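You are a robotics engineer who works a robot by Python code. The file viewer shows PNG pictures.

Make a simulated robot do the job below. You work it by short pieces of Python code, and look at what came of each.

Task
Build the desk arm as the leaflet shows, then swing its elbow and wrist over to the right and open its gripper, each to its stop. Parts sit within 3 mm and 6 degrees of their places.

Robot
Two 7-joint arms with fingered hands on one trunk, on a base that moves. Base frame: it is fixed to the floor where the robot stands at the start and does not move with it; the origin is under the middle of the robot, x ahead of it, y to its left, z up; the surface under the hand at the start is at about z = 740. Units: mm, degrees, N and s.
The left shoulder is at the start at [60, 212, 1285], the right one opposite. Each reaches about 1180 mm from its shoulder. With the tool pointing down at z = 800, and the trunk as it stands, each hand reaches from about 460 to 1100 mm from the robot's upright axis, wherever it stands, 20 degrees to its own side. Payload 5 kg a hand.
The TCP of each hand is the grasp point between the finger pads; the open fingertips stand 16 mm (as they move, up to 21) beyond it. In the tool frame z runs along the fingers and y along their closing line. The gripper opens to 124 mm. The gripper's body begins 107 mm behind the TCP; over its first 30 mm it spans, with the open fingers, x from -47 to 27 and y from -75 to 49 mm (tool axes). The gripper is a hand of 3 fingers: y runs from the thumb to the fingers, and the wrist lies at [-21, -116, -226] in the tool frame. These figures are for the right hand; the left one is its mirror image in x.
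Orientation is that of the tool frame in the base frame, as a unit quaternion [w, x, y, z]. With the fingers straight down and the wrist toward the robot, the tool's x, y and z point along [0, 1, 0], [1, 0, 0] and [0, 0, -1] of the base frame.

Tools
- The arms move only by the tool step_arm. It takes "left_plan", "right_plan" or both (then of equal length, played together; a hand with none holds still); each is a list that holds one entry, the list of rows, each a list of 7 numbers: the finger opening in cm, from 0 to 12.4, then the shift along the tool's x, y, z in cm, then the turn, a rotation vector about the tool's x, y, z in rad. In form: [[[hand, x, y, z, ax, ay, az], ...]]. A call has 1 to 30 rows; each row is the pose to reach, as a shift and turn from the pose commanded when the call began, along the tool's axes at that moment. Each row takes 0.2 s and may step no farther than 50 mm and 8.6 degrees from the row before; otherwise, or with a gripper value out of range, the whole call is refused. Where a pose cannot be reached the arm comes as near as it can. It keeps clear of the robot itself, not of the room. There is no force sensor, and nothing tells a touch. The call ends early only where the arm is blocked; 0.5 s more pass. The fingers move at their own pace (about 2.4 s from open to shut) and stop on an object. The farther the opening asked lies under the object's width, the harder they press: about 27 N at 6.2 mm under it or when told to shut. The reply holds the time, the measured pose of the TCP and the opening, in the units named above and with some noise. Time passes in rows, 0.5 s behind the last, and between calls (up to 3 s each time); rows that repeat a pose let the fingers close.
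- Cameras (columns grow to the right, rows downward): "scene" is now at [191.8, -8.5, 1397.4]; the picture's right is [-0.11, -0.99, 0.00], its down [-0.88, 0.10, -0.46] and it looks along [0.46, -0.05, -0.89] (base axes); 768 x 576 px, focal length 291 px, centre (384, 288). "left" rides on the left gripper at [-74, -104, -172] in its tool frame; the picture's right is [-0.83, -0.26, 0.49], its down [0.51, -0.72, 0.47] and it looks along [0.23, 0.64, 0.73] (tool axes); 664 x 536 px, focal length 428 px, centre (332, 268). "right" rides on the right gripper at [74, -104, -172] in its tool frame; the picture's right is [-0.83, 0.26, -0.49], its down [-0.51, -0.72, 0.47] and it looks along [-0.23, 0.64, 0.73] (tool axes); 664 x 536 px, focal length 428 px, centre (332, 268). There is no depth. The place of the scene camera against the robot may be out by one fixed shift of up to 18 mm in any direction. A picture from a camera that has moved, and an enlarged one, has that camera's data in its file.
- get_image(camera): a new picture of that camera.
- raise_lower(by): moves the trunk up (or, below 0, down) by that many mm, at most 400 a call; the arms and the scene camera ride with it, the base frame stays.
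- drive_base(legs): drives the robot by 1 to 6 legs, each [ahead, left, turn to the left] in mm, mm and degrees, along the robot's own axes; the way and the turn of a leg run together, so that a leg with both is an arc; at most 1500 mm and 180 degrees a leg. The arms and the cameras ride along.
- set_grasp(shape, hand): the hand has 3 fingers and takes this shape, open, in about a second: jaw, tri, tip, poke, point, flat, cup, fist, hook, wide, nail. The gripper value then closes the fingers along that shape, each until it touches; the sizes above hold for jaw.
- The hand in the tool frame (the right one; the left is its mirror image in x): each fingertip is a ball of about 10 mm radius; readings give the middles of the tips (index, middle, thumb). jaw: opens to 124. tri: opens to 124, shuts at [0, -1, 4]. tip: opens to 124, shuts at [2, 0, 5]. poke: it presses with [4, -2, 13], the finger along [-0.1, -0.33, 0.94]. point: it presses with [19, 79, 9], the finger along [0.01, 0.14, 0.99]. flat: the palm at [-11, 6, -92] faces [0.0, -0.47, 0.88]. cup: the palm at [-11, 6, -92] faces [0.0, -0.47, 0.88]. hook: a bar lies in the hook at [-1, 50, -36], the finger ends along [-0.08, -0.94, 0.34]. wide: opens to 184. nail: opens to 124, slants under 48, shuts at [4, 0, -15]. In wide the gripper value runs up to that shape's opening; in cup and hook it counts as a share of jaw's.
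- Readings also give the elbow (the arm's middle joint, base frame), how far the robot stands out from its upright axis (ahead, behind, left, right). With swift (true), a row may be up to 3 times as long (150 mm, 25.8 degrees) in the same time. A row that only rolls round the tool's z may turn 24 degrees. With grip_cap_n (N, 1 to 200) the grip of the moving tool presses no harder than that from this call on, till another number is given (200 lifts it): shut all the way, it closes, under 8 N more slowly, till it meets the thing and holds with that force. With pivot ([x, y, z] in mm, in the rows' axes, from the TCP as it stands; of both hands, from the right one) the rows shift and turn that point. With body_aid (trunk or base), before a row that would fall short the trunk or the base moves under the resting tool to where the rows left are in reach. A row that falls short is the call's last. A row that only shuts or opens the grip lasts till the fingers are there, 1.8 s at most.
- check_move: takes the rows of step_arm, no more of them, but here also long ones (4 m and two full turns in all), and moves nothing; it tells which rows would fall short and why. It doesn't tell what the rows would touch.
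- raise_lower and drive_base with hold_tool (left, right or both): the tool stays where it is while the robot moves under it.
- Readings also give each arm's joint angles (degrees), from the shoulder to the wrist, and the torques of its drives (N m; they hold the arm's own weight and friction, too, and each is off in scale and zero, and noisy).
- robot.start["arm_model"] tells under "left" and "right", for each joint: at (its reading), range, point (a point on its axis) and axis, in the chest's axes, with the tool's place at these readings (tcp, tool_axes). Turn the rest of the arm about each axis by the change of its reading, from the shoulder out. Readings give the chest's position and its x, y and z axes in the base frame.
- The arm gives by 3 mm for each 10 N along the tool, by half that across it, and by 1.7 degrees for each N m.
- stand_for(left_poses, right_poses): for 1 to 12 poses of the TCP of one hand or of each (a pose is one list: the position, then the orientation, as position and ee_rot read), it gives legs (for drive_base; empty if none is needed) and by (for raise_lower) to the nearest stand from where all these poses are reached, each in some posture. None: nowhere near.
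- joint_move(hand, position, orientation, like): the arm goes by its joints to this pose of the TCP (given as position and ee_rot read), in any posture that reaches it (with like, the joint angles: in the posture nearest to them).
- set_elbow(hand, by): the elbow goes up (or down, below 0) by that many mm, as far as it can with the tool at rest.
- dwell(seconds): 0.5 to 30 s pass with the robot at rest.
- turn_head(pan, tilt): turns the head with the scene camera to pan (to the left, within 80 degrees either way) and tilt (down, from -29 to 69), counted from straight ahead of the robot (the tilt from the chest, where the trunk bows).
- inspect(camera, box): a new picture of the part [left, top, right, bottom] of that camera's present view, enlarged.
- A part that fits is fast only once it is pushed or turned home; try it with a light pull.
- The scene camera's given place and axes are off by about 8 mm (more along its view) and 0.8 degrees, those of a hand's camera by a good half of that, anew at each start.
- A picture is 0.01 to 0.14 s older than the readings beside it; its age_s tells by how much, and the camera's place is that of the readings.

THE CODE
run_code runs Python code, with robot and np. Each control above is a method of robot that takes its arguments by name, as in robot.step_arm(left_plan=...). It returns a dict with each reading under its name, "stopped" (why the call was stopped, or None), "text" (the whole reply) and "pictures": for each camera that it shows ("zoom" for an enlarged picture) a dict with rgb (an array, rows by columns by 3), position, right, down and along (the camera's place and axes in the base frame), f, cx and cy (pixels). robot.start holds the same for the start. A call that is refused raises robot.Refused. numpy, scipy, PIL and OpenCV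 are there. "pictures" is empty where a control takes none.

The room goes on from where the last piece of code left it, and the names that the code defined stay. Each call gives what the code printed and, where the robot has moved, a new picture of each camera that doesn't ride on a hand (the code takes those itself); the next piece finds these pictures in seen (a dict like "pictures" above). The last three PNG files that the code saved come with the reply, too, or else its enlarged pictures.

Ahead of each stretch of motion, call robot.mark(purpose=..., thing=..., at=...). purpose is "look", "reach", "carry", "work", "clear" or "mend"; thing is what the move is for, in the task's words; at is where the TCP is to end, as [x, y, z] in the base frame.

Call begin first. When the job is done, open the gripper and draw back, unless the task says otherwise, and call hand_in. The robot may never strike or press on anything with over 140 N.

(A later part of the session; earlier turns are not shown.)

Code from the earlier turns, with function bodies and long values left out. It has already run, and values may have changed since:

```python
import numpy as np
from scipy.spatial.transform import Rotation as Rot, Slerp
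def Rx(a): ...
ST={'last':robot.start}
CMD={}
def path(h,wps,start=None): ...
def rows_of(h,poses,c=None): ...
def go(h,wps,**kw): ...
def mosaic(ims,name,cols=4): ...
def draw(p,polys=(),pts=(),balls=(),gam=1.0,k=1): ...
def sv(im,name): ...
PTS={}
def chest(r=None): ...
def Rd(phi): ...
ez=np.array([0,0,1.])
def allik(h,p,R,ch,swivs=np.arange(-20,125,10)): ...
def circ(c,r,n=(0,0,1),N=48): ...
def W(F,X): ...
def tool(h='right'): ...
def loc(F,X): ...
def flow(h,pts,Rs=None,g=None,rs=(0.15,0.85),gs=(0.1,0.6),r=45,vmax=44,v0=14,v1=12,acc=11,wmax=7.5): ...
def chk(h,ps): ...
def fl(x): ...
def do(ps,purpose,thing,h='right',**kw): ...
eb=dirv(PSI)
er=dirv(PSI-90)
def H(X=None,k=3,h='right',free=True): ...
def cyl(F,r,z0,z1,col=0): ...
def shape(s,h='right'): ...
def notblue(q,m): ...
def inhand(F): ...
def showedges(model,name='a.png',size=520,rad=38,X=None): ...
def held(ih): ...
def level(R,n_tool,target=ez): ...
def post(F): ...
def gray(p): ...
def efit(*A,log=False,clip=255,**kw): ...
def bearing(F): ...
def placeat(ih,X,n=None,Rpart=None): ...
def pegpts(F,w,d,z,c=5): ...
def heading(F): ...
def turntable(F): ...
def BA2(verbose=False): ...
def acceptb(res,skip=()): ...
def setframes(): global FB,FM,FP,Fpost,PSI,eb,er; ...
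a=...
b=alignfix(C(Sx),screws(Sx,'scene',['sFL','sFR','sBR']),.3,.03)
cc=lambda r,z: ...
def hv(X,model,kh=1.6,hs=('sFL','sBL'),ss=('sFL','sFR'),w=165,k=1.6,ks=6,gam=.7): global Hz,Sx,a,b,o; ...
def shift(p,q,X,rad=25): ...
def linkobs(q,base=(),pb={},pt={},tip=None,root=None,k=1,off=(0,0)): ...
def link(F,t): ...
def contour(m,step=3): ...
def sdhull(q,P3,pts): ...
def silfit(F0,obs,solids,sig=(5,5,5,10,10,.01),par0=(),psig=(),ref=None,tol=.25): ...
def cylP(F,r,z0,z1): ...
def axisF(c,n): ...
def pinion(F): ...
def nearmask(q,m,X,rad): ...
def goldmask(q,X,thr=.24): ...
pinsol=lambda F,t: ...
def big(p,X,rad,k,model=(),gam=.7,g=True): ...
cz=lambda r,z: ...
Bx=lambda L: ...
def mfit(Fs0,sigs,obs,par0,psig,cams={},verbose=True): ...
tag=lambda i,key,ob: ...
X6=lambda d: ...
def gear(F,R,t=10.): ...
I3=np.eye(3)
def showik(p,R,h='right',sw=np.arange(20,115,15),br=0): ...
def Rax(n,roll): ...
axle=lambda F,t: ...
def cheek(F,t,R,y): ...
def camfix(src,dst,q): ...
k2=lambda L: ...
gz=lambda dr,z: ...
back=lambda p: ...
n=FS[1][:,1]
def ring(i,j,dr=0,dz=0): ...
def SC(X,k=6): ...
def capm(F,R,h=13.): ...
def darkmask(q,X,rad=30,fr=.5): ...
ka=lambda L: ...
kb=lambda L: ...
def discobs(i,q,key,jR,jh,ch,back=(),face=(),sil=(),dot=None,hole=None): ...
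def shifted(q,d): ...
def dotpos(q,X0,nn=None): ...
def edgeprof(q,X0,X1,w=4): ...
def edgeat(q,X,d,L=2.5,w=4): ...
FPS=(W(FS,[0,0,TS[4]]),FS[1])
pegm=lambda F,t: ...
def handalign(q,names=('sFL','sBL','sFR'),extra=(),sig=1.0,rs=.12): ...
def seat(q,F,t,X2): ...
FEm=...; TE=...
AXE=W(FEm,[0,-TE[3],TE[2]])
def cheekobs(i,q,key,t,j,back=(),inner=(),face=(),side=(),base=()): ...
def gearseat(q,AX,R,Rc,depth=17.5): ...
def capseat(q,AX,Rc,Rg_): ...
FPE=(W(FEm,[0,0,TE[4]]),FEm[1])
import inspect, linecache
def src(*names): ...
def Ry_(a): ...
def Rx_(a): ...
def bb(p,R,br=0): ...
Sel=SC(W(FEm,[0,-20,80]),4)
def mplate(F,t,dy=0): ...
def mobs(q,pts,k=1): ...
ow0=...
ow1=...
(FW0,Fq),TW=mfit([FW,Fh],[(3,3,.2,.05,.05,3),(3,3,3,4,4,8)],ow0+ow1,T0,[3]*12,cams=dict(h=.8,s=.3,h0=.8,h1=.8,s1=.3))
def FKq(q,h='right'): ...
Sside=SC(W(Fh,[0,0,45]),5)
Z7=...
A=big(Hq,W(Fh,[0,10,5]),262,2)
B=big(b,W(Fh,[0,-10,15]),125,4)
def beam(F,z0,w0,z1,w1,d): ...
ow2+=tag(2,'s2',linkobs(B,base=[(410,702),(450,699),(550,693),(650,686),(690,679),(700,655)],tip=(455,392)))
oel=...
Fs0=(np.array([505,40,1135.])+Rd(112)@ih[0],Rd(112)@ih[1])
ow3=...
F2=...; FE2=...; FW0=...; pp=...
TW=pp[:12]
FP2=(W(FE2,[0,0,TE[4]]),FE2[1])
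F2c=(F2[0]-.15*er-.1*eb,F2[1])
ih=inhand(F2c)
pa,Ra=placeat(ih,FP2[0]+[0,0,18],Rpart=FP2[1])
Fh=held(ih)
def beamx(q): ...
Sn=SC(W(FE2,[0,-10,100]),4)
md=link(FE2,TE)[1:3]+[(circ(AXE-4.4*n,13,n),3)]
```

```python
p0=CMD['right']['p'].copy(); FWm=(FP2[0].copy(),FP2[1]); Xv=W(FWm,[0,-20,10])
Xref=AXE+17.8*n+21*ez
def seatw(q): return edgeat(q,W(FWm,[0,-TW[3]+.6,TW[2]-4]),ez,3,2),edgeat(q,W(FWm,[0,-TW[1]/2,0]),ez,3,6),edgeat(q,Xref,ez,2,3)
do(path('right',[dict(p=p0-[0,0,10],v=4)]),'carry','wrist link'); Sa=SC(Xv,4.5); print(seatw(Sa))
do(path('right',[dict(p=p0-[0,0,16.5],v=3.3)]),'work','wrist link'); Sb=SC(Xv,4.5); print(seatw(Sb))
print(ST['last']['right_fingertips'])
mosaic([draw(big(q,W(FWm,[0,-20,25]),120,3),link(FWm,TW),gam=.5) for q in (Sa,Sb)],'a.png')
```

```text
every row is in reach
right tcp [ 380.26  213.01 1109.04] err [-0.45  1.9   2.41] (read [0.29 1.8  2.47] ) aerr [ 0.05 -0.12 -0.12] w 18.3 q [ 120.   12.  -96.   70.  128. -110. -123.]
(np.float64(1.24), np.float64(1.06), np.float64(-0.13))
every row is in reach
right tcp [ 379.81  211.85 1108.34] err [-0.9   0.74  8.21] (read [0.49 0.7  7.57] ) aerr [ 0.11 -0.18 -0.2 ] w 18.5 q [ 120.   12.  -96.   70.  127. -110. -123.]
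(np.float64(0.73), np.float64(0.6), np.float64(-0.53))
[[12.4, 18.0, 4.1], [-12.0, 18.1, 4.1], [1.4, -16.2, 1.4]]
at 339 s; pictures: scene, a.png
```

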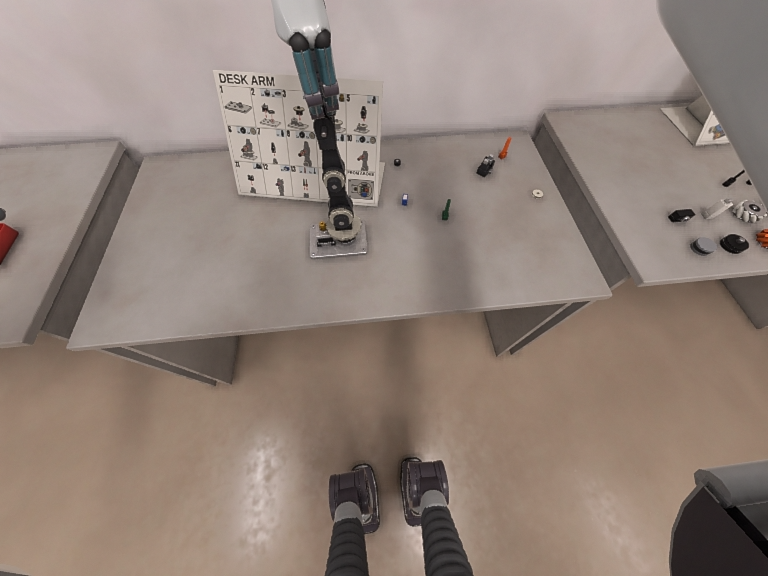

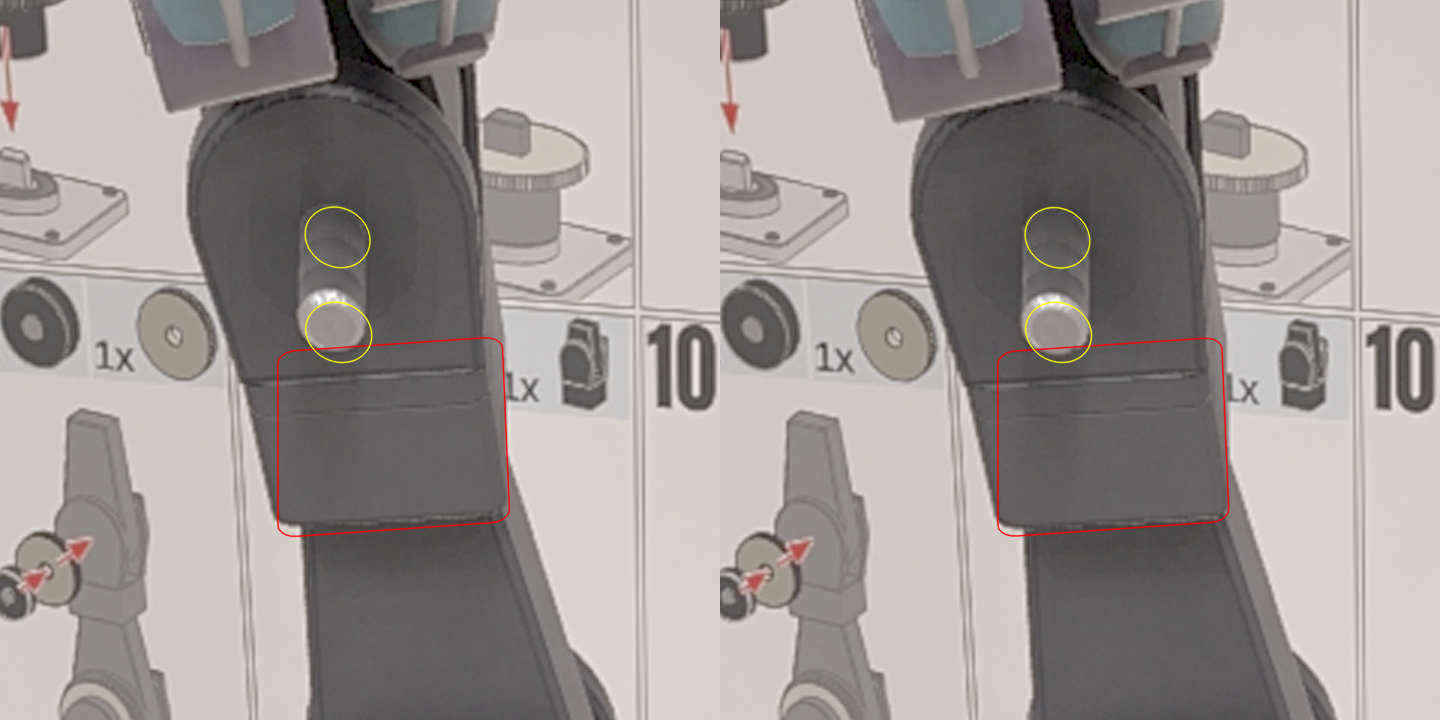

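```python
print([edgeat(q,Xref,ez,2,3) for q in (Sel,Z7['peg'],Sn)],FPS[0],FEm[0])
do(path('right',[dict(p=np.r_[p0[:2],1113.5],v=7)]),'work','wrist link'); Sc=SC(Xv,4.5); print(seatw(Sc))
print(ST['last']['right_fingertips'])
mosaic([draw(big(q,W(FWm,[0,-20,25]),120,3),link(FWm,TW),gam=.5) for q in (Sb,Sc)],'a.png')
```

```text
[np.float64(-0.42), np.float64(-0.35), np.float64(-0.42)] [380.14 212.9  918.07] [380.   213.08 918.92]
every row is in reach
right tcp [ 379.96  212.17 1115.56] err [-0.75  1.06  2.06] (read [-0.01 -1.7   0.7 ] ) aerr [ 0.05  0.09 -0.15] w 17.2 q [ 120.   12.  -95.   70.  128. -110. -123.]
(np.float64(0.68), np.float64(0.14), np.float64(-0.8))
[[10.7, 12.9, 2.8], [-12.3, 15.8, 4.1], [0.5, -11.4, 1.7]]
at 340 s; pictures: scene, a.png
```

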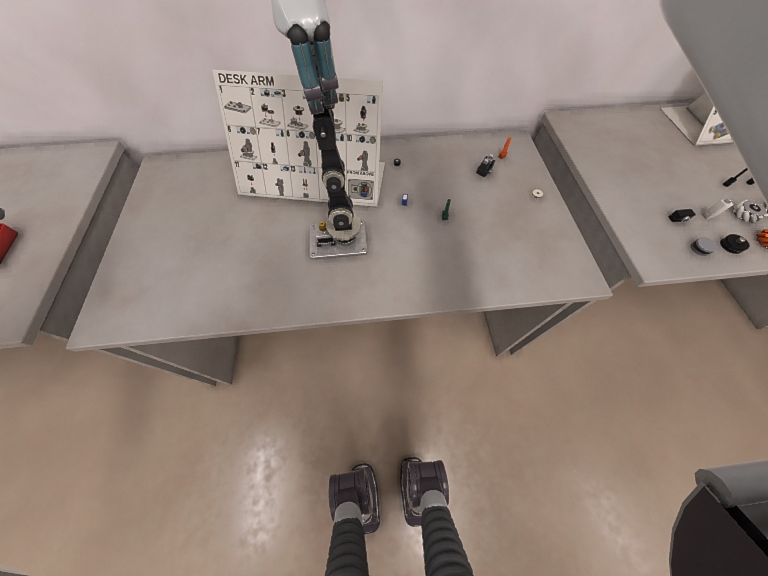

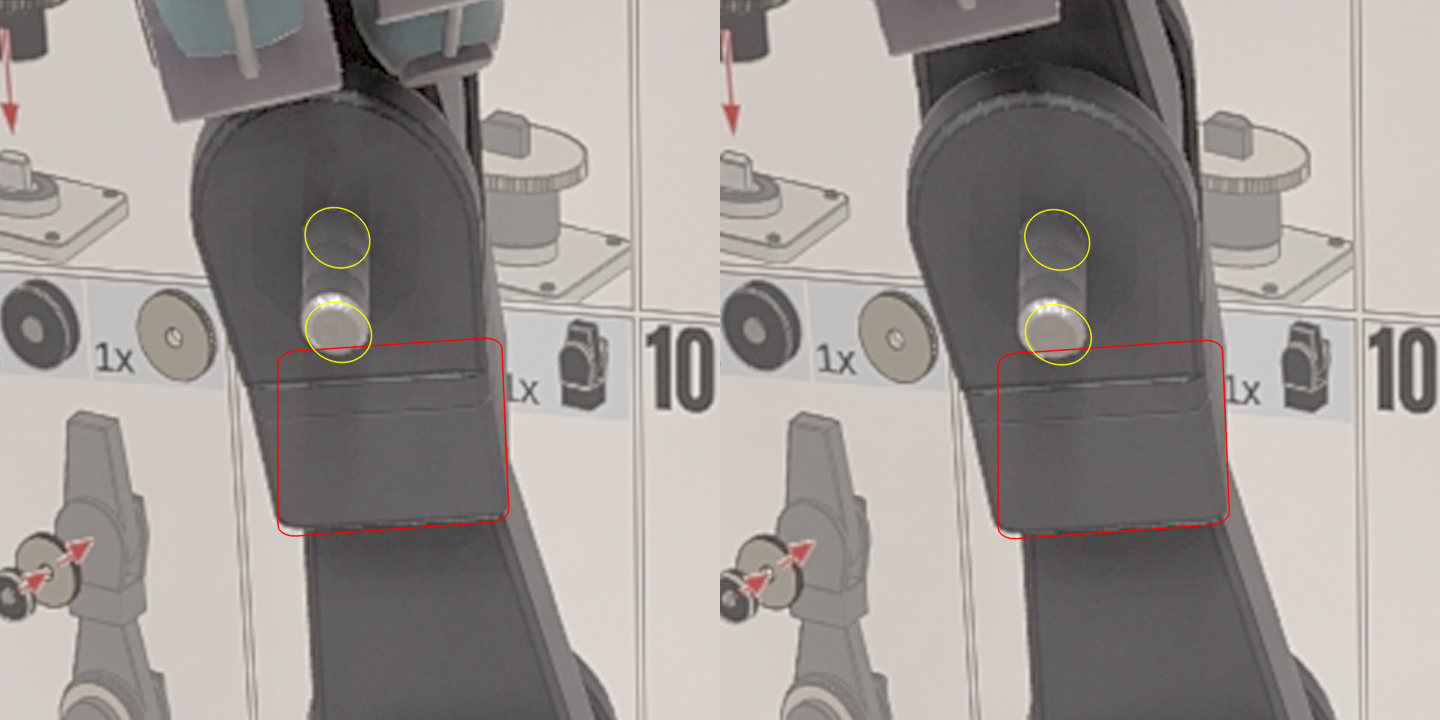

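```python
ch=chest(); FWm=(FP2[0]+[0,0,.8],FP2[1]); AXW=W(FWm,[0,-37.8,TW[2]]); print(AXW)
for roll in (-90,-60,-30,0,20,40,62,80,100,130):
    R=Rax(n,roll); s=''
    for d in (14,-25):
        p=AXW+d*n
        o=[o for o in allik('right',p,R,ch,np.arange(0,130,10)) if o[1][5]<0 and o[2]>0]
        if o:
            mm=max(x[2] for x in o); ok=[x[0] for x in o if x[2]>=min(mm,12)-1]; bq=[x for x in o if x[0]==ok[-1]][0]
            s+=' | m%d sw %d..%d %s'%(mm,ok[0],ok[-1],np.round(bq[1]).astype(int).tolist())
        else: s+=' | none'
    print(roll,s,np.round(p+R@[-21,-116,-226]))
for ph in (-30,0,30,60,90): print(ph,bb(np.r_[PTS['gS'][:2],736],Rd(ph),-1),bb(np.r_[PTS['capS'][:2],736],Rd(ph),-1))
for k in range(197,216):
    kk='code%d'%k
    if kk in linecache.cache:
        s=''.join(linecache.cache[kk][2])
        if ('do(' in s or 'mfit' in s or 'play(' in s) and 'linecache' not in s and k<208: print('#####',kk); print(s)
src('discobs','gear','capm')
```

```text
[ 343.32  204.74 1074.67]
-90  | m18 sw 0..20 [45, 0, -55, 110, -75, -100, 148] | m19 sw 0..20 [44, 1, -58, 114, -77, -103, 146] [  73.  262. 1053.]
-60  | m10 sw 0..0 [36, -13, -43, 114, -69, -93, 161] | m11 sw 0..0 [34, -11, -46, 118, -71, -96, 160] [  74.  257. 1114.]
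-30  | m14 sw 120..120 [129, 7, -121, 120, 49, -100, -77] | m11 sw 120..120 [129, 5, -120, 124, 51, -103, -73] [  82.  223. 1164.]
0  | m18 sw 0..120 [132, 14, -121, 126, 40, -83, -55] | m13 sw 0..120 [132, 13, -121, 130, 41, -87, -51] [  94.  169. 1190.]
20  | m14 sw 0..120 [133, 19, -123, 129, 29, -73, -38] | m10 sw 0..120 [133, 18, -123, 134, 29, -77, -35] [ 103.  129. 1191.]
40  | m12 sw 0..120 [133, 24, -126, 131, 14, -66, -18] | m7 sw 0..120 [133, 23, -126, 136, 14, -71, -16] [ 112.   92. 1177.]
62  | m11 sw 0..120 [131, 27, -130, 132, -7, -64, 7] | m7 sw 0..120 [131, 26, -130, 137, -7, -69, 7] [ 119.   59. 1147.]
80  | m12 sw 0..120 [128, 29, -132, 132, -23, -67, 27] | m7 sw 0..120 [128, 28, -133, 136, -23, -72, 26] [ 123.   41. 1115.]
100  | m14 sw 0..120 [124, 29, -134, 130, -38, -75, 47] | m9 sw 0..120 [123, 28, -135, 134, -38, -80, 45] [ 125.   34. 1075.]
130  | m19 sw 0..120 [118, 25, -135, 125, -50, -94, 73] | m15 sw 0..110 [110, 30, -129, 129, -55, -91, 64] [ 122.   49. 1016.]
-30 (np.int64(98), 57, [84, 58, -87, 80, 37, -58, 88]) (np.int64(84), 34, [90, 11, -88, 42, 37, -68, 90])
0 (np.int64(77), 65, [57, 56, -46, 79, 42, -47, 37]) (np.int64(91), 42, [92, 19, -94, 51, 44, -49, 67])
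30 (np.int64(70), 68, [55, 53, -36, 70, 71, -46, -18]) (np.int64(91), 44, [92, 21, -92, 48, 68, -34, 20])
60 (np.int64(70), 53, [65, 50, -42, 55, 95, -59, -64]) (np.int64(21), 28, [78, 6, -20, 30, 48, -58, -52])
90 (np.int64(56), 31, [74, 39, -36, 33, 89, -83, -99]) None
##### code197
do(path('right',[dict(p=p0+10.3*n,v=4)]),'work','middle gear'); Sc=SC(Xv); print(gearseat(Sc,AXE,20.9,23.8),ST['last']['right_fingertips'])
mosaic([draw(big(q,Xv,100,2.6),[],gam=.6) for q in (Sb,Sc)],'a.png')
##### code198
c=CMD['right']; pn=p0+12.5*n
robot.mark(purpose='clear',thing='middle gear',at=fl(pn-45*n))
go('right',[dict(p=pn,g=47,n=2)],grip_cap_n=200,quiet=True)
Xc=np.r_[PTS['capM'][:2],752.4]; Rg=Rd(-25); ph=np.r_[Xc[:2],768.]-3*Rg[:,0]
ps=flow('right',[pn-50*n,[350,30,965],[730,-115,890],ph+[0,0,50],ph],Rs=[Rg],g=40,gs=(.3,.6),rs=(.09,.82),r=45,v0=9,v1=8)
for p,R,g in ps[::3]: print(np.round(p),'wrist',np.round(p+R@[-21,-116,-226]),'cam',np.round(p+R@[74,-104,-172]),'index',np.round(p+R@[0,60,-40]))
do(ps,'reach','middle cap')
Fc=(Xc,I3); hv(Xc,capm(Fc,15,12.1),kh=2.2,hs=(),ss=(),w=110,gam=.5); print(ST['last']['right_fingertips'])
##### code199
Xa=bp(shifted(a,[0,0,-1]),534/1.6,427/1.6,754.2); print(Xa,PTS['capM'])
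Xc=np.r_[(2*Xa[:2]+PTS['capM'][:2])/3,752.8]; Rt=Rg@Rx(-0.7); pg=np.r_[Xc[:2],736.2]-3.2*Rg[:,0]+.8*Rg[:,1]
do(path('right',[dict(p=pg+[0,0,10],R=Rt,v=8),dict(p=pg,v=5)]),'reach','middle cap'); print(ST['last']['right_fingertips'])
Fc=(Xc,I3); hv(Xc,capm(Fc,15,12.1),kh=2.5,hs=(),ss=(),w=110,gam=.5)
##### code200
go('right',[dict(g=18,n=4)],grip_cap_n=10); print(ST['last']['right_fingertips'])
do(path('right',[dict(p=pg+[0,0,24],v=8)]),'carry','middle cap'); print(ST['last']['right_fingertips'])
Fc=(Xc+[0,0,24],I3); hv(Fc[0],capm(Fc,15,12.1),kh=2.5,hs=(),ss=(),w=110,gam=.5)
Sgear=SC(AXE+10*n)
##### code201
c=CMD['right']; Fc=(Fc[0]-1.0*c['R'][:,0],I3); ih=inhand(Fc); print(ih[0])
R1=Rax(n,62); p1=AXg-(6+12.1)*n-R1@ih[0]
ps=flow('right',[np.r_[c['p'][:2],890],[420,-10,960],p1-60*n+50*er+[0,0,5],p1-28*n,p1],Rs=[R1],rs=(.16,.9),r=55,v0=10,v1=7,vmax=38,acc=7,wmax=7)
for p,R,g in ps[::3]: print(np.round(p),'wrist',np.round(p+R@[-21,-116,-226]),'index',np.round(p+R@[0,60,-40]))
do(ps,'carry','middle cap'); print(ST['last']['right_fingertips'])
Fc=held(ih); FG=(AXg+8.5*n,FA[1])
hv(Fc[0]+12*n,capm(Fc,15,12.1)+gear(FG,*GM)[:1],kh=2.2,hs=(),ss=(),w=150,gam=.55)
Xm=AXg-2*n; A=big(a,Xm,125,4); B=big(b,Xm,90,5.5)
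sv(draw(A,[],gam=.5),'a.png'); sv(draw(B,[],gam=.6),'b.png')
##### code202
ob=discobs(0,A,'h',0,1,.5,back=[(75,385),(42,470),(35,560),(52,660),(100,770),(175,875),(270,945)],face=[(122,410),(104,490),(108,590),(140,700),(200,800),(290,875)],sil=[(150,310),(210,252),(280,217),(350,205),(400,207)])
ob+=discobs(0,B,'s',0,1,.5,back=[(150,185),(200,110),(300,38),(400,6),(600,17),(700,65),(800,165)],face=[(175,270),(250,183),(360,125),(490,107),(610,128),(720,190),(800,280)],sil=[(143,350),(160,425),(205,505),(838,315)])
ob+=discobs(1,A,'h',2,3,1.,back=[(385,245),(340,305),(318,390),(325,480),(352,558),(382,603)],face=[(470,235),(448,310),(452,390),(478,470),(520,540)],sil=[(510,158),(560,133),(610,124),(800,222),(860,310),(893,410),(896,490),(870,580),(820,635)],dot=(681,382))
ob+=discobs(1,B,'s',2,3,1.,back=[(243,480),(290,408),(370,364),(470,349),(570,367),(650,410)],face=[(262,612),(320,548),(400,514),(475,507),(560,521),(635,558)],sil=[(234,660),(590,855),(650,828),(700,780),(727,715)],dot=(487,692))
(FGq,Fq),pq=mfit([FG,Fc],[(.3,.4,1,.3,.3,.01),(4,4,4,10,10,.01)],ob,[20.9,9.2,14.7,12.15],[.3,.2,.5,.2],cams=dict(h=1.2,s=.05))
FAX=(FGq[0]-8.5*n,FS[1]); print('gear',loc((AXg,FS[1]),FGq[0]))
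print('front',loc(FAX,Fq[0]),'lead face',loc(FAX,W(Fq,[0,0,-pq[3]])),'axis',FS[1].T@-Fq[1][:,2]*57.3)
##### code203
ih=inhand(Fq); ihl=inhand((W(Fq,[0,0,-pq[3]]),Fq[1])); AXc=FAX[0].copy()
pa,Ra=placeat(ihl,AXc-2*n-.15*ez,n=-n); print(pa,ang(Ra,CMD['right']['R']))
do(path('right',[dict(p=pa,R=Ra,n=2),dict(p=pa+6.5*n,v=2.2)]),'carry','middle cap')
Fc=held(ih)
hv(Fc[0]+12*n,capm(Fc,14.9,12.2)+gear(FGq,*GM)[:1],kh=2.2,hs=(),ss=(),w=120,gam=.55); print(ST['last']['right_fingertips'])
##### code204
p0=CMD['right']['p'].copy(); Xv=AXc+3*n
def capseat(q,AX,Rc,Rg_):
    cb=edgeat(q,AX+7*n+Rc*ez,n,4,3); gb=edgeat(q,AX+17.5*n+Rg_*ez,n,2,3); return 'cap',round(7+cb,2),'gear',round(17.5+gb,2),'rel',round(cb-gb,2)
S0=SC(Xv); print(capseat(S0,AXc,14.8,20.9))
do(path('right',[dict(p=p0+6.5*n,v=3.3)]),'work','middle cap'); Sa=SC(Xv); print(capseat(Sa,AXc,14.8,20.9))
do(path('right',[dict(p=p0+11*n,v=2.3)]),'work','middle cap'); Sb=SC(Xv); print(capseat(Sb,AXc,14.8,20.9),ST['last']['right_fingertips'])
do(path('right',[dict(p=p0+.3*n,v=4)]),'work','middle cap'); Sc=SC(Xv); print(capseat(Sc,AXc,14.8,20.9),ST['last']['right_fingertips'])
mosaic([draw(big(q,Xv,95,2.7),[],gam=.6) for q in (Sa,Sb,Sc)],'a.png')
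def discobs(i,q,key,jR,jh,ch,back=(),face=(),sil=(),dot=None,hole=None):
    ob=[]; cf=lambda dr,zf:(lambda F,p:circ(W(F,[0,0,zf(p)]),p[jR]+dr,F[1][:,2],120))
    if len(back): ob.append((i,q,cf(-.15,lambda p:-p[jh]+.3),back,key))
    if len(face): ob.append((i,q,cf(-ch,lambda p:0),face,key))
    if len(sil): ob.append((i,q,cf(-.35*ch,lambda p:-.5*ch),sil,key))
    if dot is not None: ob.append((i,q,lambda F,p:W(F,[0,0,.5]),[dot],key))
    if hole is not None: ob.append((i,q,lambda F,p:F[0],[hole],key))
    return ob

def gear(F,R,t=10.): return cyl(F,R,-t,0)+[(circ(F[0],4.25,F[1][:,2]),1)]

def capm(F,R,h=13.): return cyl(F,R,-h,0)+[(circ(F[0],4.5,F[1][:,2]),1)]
at 340 s; pictures: none, as the robot has not moved
```

```python
c=CMD['right']; pr=c['p']+[0,0,48]
pp_=path('right',[dict(g=38,n=2),dict(p=c['p']+[0,0,14],n=1),dict(p=pr,v=20)])
do(pp_,'clear','wrist link',quiet=True)
r=shape('nail')
Swl=SC(W(FWm,[0,-20,35]),5); Swp=SC(W(FWm,[0,0,75]),6)
Hwl=handalign(H(W(FWm,[0,0,40]),1.3),('sFR','sBR','sFL'))
Xg=PTS['gS'].copy(); print(Xg); Rg=Rd(12); ph=np.r_[Xg[:2],762.]-3*Rg[:,0]
ps=flow('right',[[470,70,1160],[590,-290,900],ph+[0,0,45],ph],Rs=[Rd(105),Rg],g=42,gs=(.15,.6),rs=(.02,.88),r=55,v0=14,v1=8,wmax=8.2)
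print(len(ps)); chk('right',ps)
for p,R,g in ps[::3]: print(np.round(p),'wrist',np.round(p+R@[-21,-116,-226]),'cam',np.round(p+R@[74,-104,-172]))
mosaic([draw(Swl,link(FWm,TW),gam=.55),draw(Swp,link(FWm,TW),gam=.55)],'a.png'); sv(draw(Hwl,link(FWm,TW)+[(mplate(FWm,TW),4)],gam=.55,k=2),'b.png')
```

```text
every row is in reach
121.7 [[0.6, 70.0, 3.3], [-13.0, -3.4, -54.3], [0.5, -71.2, 4.0]] 343.7
cam shift [ 2.01 -0.38  0.81 -0.08 -0.14 -0.1 ] res [ 0.14 -0.06 -0.12  0.05 -0.01  0.01]
[ 607.26 -325.51  749.6 ]
28
right hand would fall short: row 24 (row 24: joint 6, 7 at its end (1 is at the shoulder); short by 15.0 mm and 188.0 degrees; another posture of the arm reaches the last pose; with body_aid the robot looks for a place from which the rows are in reach)
right fingertips at the last pose, as now bent (base frame): [[676.0, -313.0, 759.0], [607.0, -342.0, 816.0], [539.0, -343.0, 759.0]]
[ 391.  195. 1161.] wrist [ 490.  250. 1390.] cam [ 509.  156. 1336.]
[ 435.  125. 1161.] wrist [ 549.  134. 1389.] cam [ 529.   41. 1334.]
[ 474.   53. 1145.] wrist [ 583.   15. 1372.] cam [ 527.  -62. 1317.]
[ 498.  -14. 1099.] wrist [ 583.  -94. 1326.] cam [ 500. -141. 1272.]
[ 520.  -80. 1052.] wrist [ 566. -188. 1278.] cam [ 471. -198. 1224.]
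[ 542. -146. 1004.] wrist [ 540. -263. 1230.] cam [ 449. -234. 1176.]
[ 564. -211.  957.] wrist [ 515. -319. 1183.] cam [ 444. -255. 1129.]
[ 585. -275.  907.] wrist [ 497. -354. 1133.] cam [ 458. -266. 1079.]
[ 604. -319.  830.] wrist [ 494. -364. 1056.] cam [ 486. -268. 1002.]
[ 608. -328.  762.] wrist [ 499. -373.  988.] cam [ 491. -278.  934.]
at 344 s; pictures: scene, a.png, b.png
```

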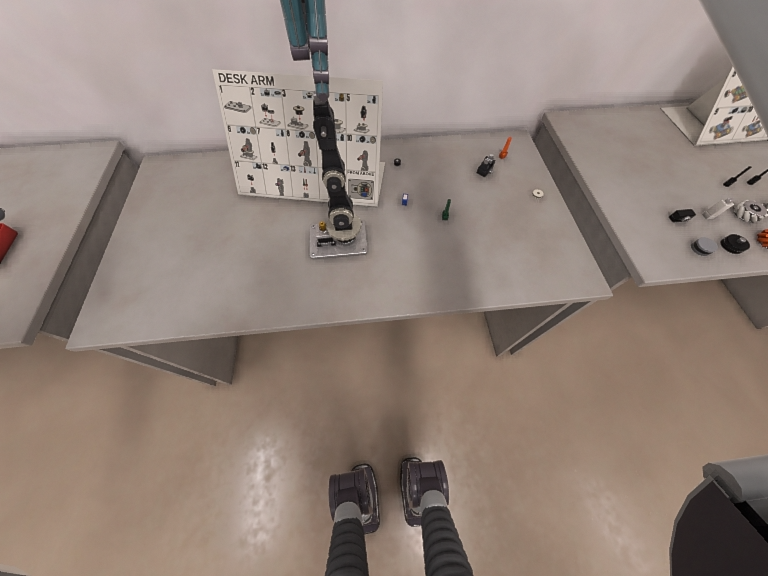

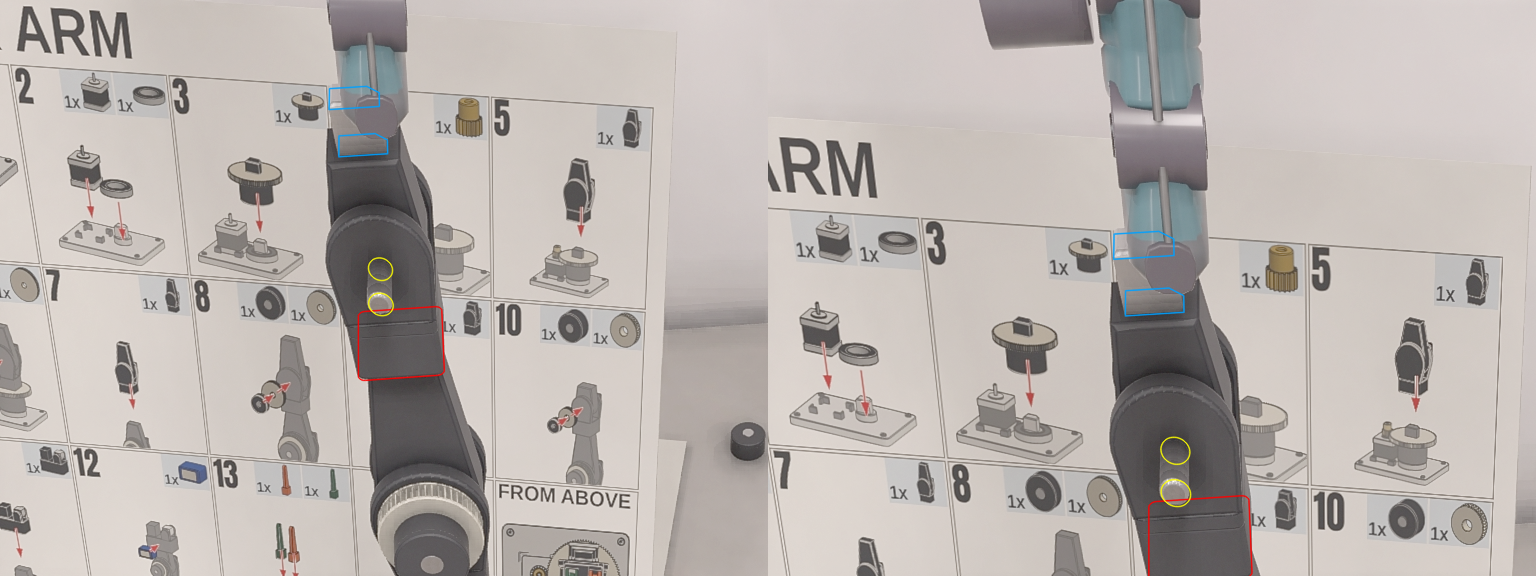

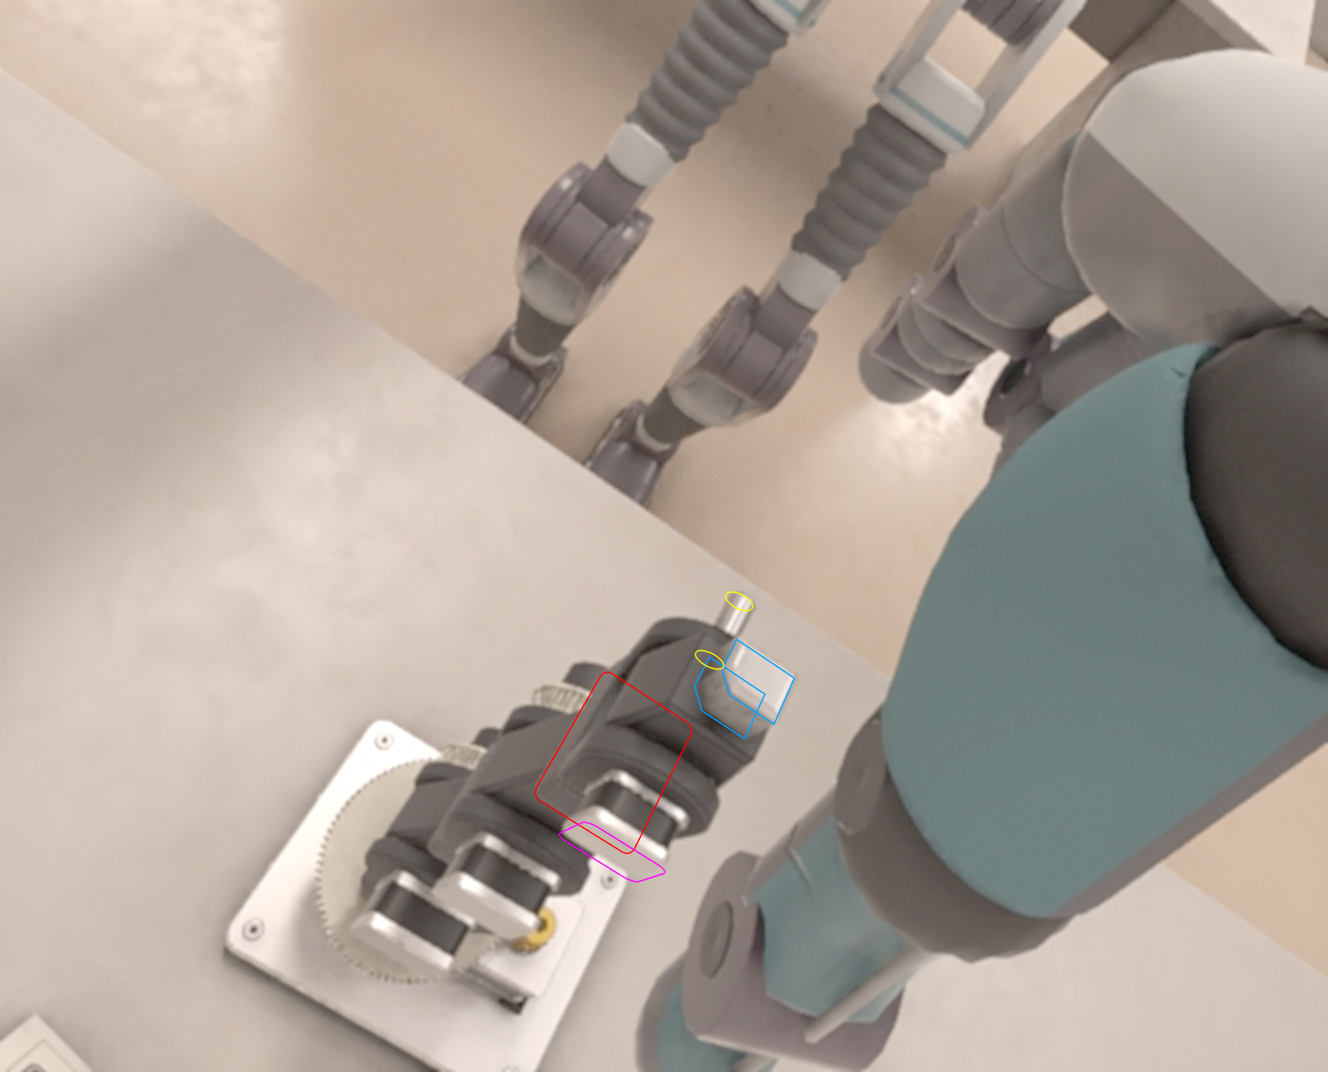

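```python
res={}
for k,pts,phi,rs,w in [('a',[[470,70,1160],[590,-290,900]],12,(.02,.6),8.2),('b',[[470,70,1160],[590,-290,900]],-10,(.02,.7),8.2),('c',[[480,50,1160],[600,-220,1050]],12,(.02,.7),8.2),('d',[[480,50,1160],[600,-220,1050]],-15,(.02,.8),8.2),('e',[[470,70,1160],[590,-290,900]],45,(.02,.85),8.2),('f',[[470,70,1160],[600,-150,1000]],0,(.02,.75),8.2)]:
    Rg=Rd(phi); ph=np.r_[Xg[:2],762.]-3*Rg[:,0]
    q=flow('right',pts+[ph+[0,0,45],ph],Rs=[Rd(105),Rg],g=42,gs=(.15,.6),rs=rs,r=55,v0=14,v1=8,wmax=w); res[k]=(q,Rg,ph)
    qq=q if len(q)<=30 else [q[int(i)] for i in np.linspace(0,len(q)-1,30).round()]
    print(k,len(q),robot.check_move(right_plan=[rows_of('right',qq)])['text'].split('\n')[0][:150])
    print('   ',[[round(o[1][5]) for o in allik('right',p,R,ch,[70,90,110]) if o[1][5]<0 and o[1][0]>0] for p,R,g in q[8::4]])
```

```text
a 33 right hand would fall short: row 22, 23, 24, 25, 26, 27, 28, 29, 30 (row 22: joint 6, 7 at its end (1 is at the shoulder); short by 9.0 mm and 158.0 d
    [[-99, -88, -80], [-83, -70, -60], [-71, -56, -42], [-68, -53, -37], [-71, -58, -44], [-58, -46, -33], [-49, -38, -26]]
b 33 right hand would fall short: row 21, 22, 23, 24, 25, 26, 27, 28, 29, 30 (row 21: joint 6, 7 at its end (1 is at the shoulder); short by 10.0 mm and 16
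    [[-98, -87, -79], [-82, -69, -58], [-70, -55, -40], [-67, -52, -36], [-75, -63, -49], [-68, -58, -47], [-57, -49, -40]]
c 31 right hand would fall short: row 23, 24, 25, 26, 27, 28, 29, 30 (row 23: joint 6, 7 at its end (1 is at the shoulder); short by 12.0 mm and 177.0 degr
    [[-101, -90, -82], [-86, -74, -64], [-73, -59, -47], [-67, -52, -38], [-64, -52, -38], [-52, -40, -28]]
d 33 right hand would fall short: row 22, 23, 24, 25, 26, 27, 28, 29, 30 (row 22: joint 6, 7 at its end (1 is at the shoulder); short by 12.0 mm and 179.0 
    [[-101, -91, -82], [-86, -74, -65], [-74, -60, -48], [-67, -53, -38], [-68, -56, -42], [-70, -61, -50], [-60, -52, -43]]
e 24 every row is in reach
    [[-101, -90, -82], [-85, -73, -63], [-69, -57, -45], [-56, -44, -32]]
f 31 right hand would fall short: row 22, 23, 24, 25, 26, 27, 28, 29, 30 (row 22: joint 6, 7 at its end (1 is at the shoulder); short by 12.0 mm and 178.0 
    [[-99, -88, -80], [-83, -71, -60], [-70, -56, -43], [-64, -50, -35], [-68, -57, -44], [-56, -46, -35]]
at 344 s; pictures: scene
```

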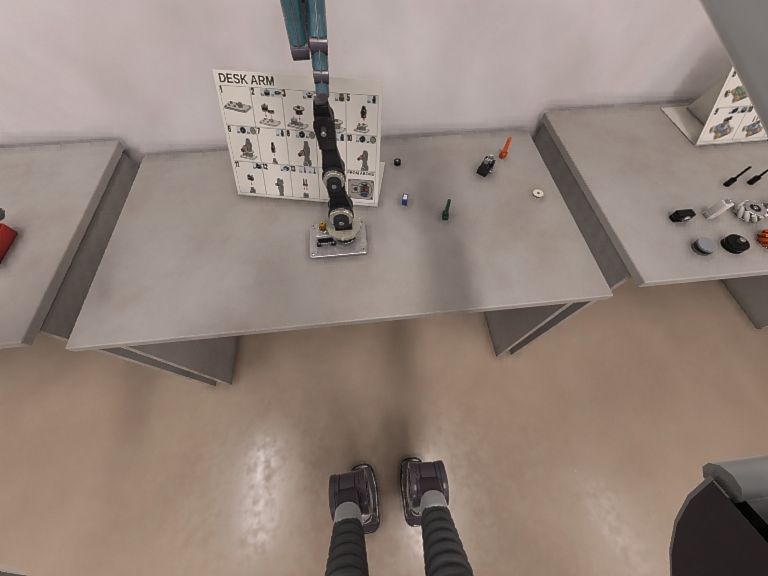

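```python
ps,Rg,ph=res['e']
do(ps,'reach','small gear')
Fg=(Xg,I3); hv(Xg,gear(Fg,15,9.2),kh=2.4,hs=(),ss=(),w=110,gam=.9); print(ST['last']['right_fingertips'])
Swl=SC(W(FWm,[0,-20,35]),6); Swp=SC(W(FWm,[0,0,75]),6)
```

```text
every row is in reach
right tcp [ 611.03 -327.62  762.5 ] err [1.65 0.01 0.5 ] (read [ 0.62 -1.47 -0.6 ] ) aerr [-0.15 -0.16 -0.22] w 41.7 q [ 101.   60. -112.   66.  133.  -28.  -53.]
[[3.7, 30.8, -13.9], [-13.3, -4.0, -56.8], [2.3, -31.8, -17.4]]
at 349 s; pictures: scene, a.png, b.png
```

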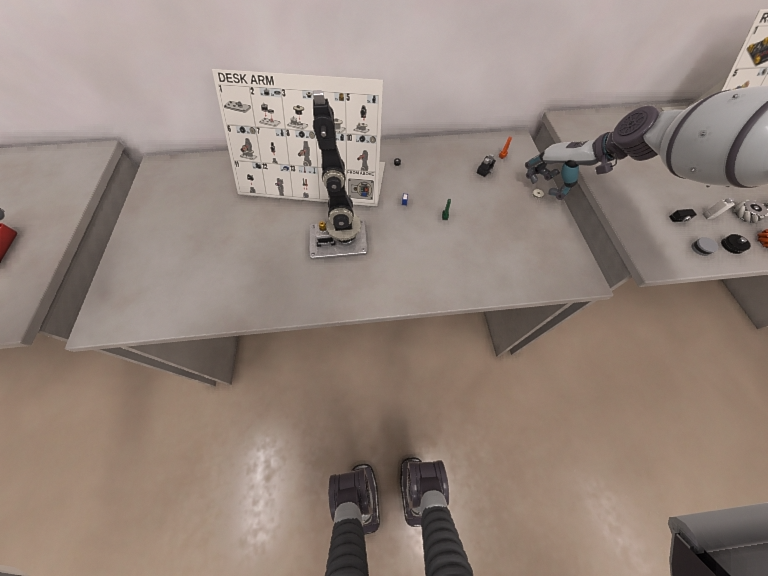

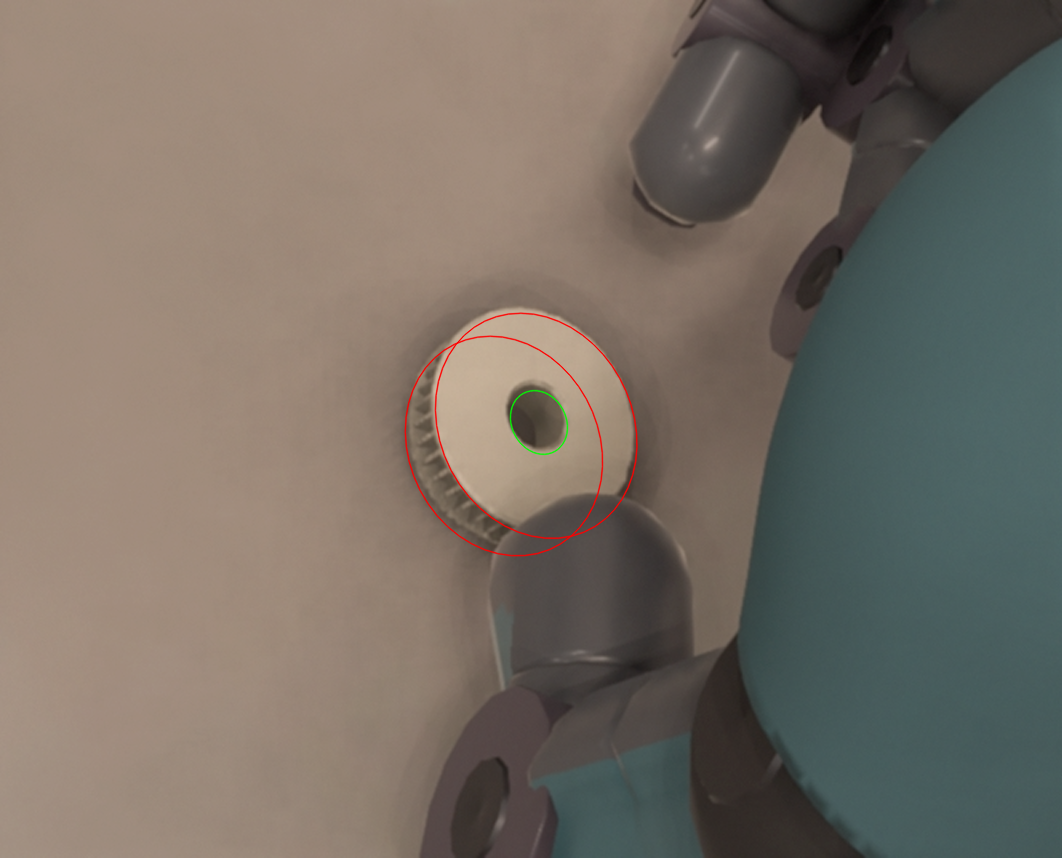

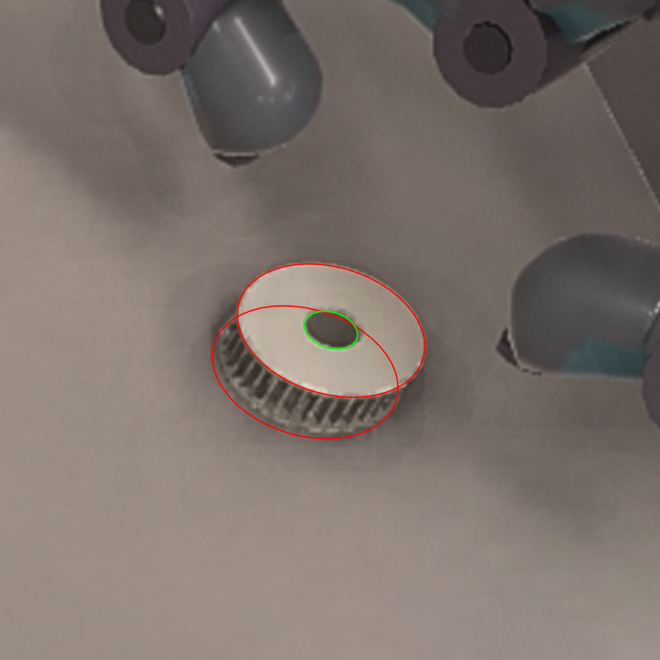

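```python
xy=CMD['right']['p']*[1,1,0]+.2*Rg[:,0]+.8*Rg[:,1]; Rt=Rg@Rx(-0.7)
do(path('right',[dict(p=xy+[0,0,747],R=Rt,v=8),dict(p=xy+[0,0,737],v=5),dict(p=xy+[0,0,735.3],g=36,n=1)]),'reach','small gear'); print(ST['last']['right_fingertips'])
go('right',[dict(g=18,n=4)],grip_cap_n=10); print(ST['last']['right_fingertips'])
do(path('right',[dict(p=xy+[0,0,739],n=1),dict(p=xy+[0,0,763],v=8)]),'carry','small gear'); print(ST['last']['right_fingertips'])
c=CMD['right']; Fg=(c['p']+c['R']@[3,-.5,-13.5],I3)
hv(Fg[0],gear(Fg,15,9.2),kh=2.4,hs=(),ss=(),w=110,gam=.9)
```

```text
every row is in reach
right tcp [ 609.56 -326.83  736.81] err [-0.24  0.1   1.51] (read [ 0.19 -0.28  0.1 ] ) aerr [ 0.16  0.02 -0.18] w 34.8 q [  97.   59. -109.   63.  135.  -28.  -57.]
[[4.2, 26.2, -15.0], [-13.1, -4.5, -57.3], [3.0, -26.7, -16.8]]
right tcp [ 609.42 -326.85  737.24] err [-0.39  0.07  1.94] (read [ 0.09 -0.38  0.5 ] ) aerr [ 0.15 -0.   -0.18] w 24.0 q [  97.   59. -109.   63.  135.  -28.  -57.]
[[5.1, 21.6, -15.2], [-12.8, -3.7, -65.8], [3.3, -23.3, -17.0]]
every row is in reach
right tcp [ 611.03 -326.82  762.64] err [ 1.22  0.1  -0.36] (read [ 0.69 -1.08 -0.6 ] ) aerr [ 0.16 -0.13 -0.22] w 21.6 q [ 101.   60. -112.   66.  134.  -28.  -54.]
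[[5.0, 20.0, -14.2], [-12.6, -3.2, -68.2], [2.5, -23.2, -16.2]]
at 354 s; pictures: scene, a.png, b.png
```

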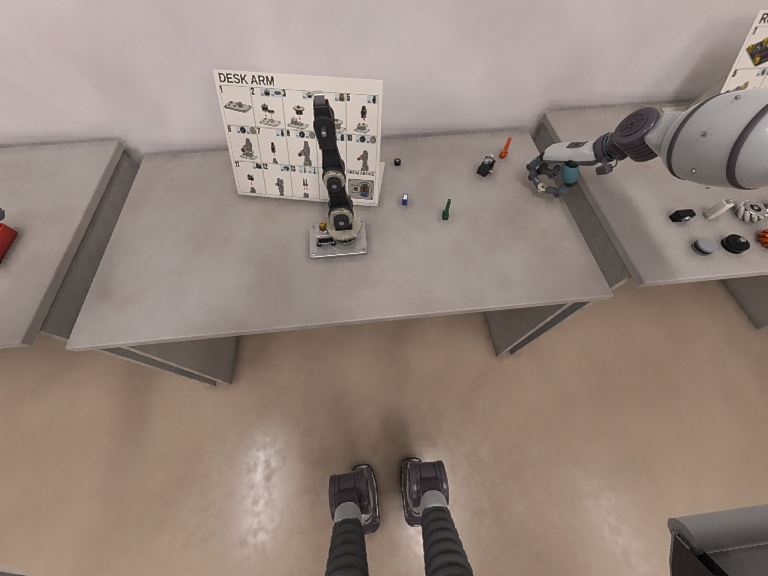

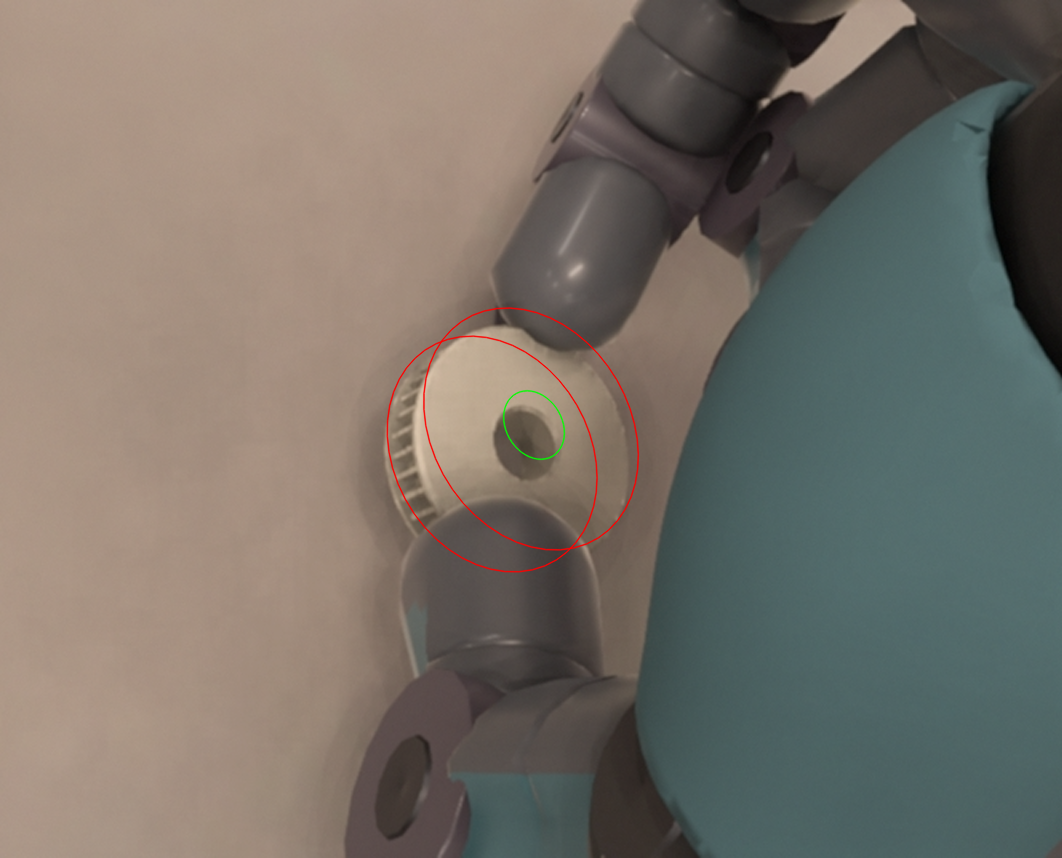

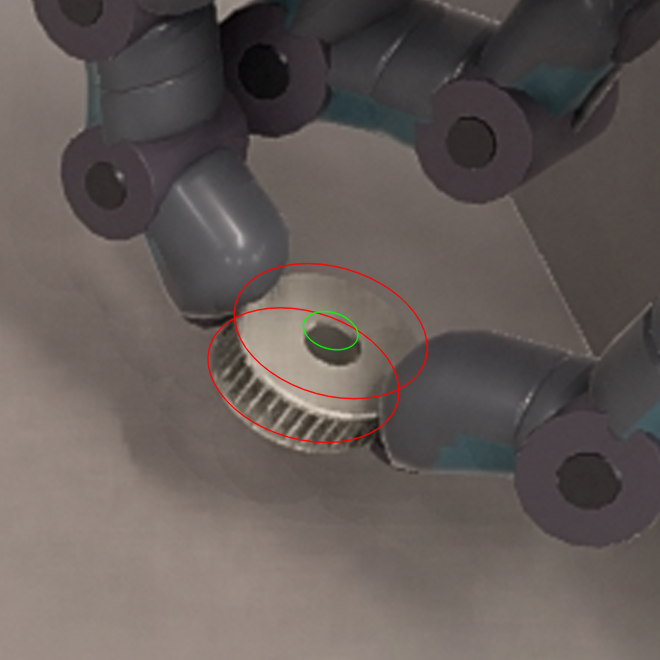

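```python
Ka=lambda L:[(u/1.6,v/1.6) for u,v in L]; Kb=lambda L:[((u+o[0])/3,(v+o[1])/3) for u,v in L]
ob=discobs(0,a,'h',0,1,.5,back=Ka([(386,440),(396,385),(393,490),(412,530)]),face=Ka([(418,440),(425,385),(435,500)]),sil=Ka([(455,342),(495,325),(610,392),(628,450),(625,515)]),hole=Ka([(524,441)])[0])
ob+=discobs(0,b,'s',0,1,.5,back=Kb([(211,365),(230,412),(275,443),(320,452),(365,445)]),face=Kb([(245,360),(280,397),(330,415),(375,415)]),sil=Kb([(300,272),(350,275),(400,300),(424,335)]),hole=Kb([(333,342)])[0])
(Fq,),pq=mfit([Fg],[(4,4,4,15,15,.01)],ob,[15,9.2],[.5,.2],cams=dict(h=.8,s=.3))
ih=inhand(Fq); print(ih[0],ih[1][:,2]*57.3)
A=big(Swl,W(FWm,[0,-20,35]),130,4); B=big(Swp,W(FWm,[0,0,75]),130,4)
sv(draw(A,link(FWm,TW),gam=.5),'a.png'); sv(draw(B,link(FWm,TW),gam=.6),'b.png')
sv(draw(big(Hwl,W(FWm,[0,0,45]),80,6),link(FWm,TW),gam=.55),'c.png')
```

```text
pose 0 [ 607.44 -326.71  773.87] head 89.93 axis [-5.96  1.33 56.97] sd [1.1  0.6  1.01 0.89 0.84 0.01]
par [15.1  8.8] sd [0.16 0.24]
cams {'h': array([-0.04, -0.32,  0.51]), 's': array([-0.  ,  0.05, -0.04])}
res [-0.06  1.02 -0.18 -0.04 -0.38 -0.37  0.13 -0.18  0.24 -0.25 -0.64  0.16  0.27  0.07  0.26 -0.01 -0.15 -0.26 -0.03  0.09  0.15  0.11  0.49 -0.12 -0.01  0.21
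  0.02 -0.15  0.15]
[  1.82  -1.4  -10.89] [  5.15  -2.58 -57.01]
at 354 s; pictures: a.png, b.png, c.png
```

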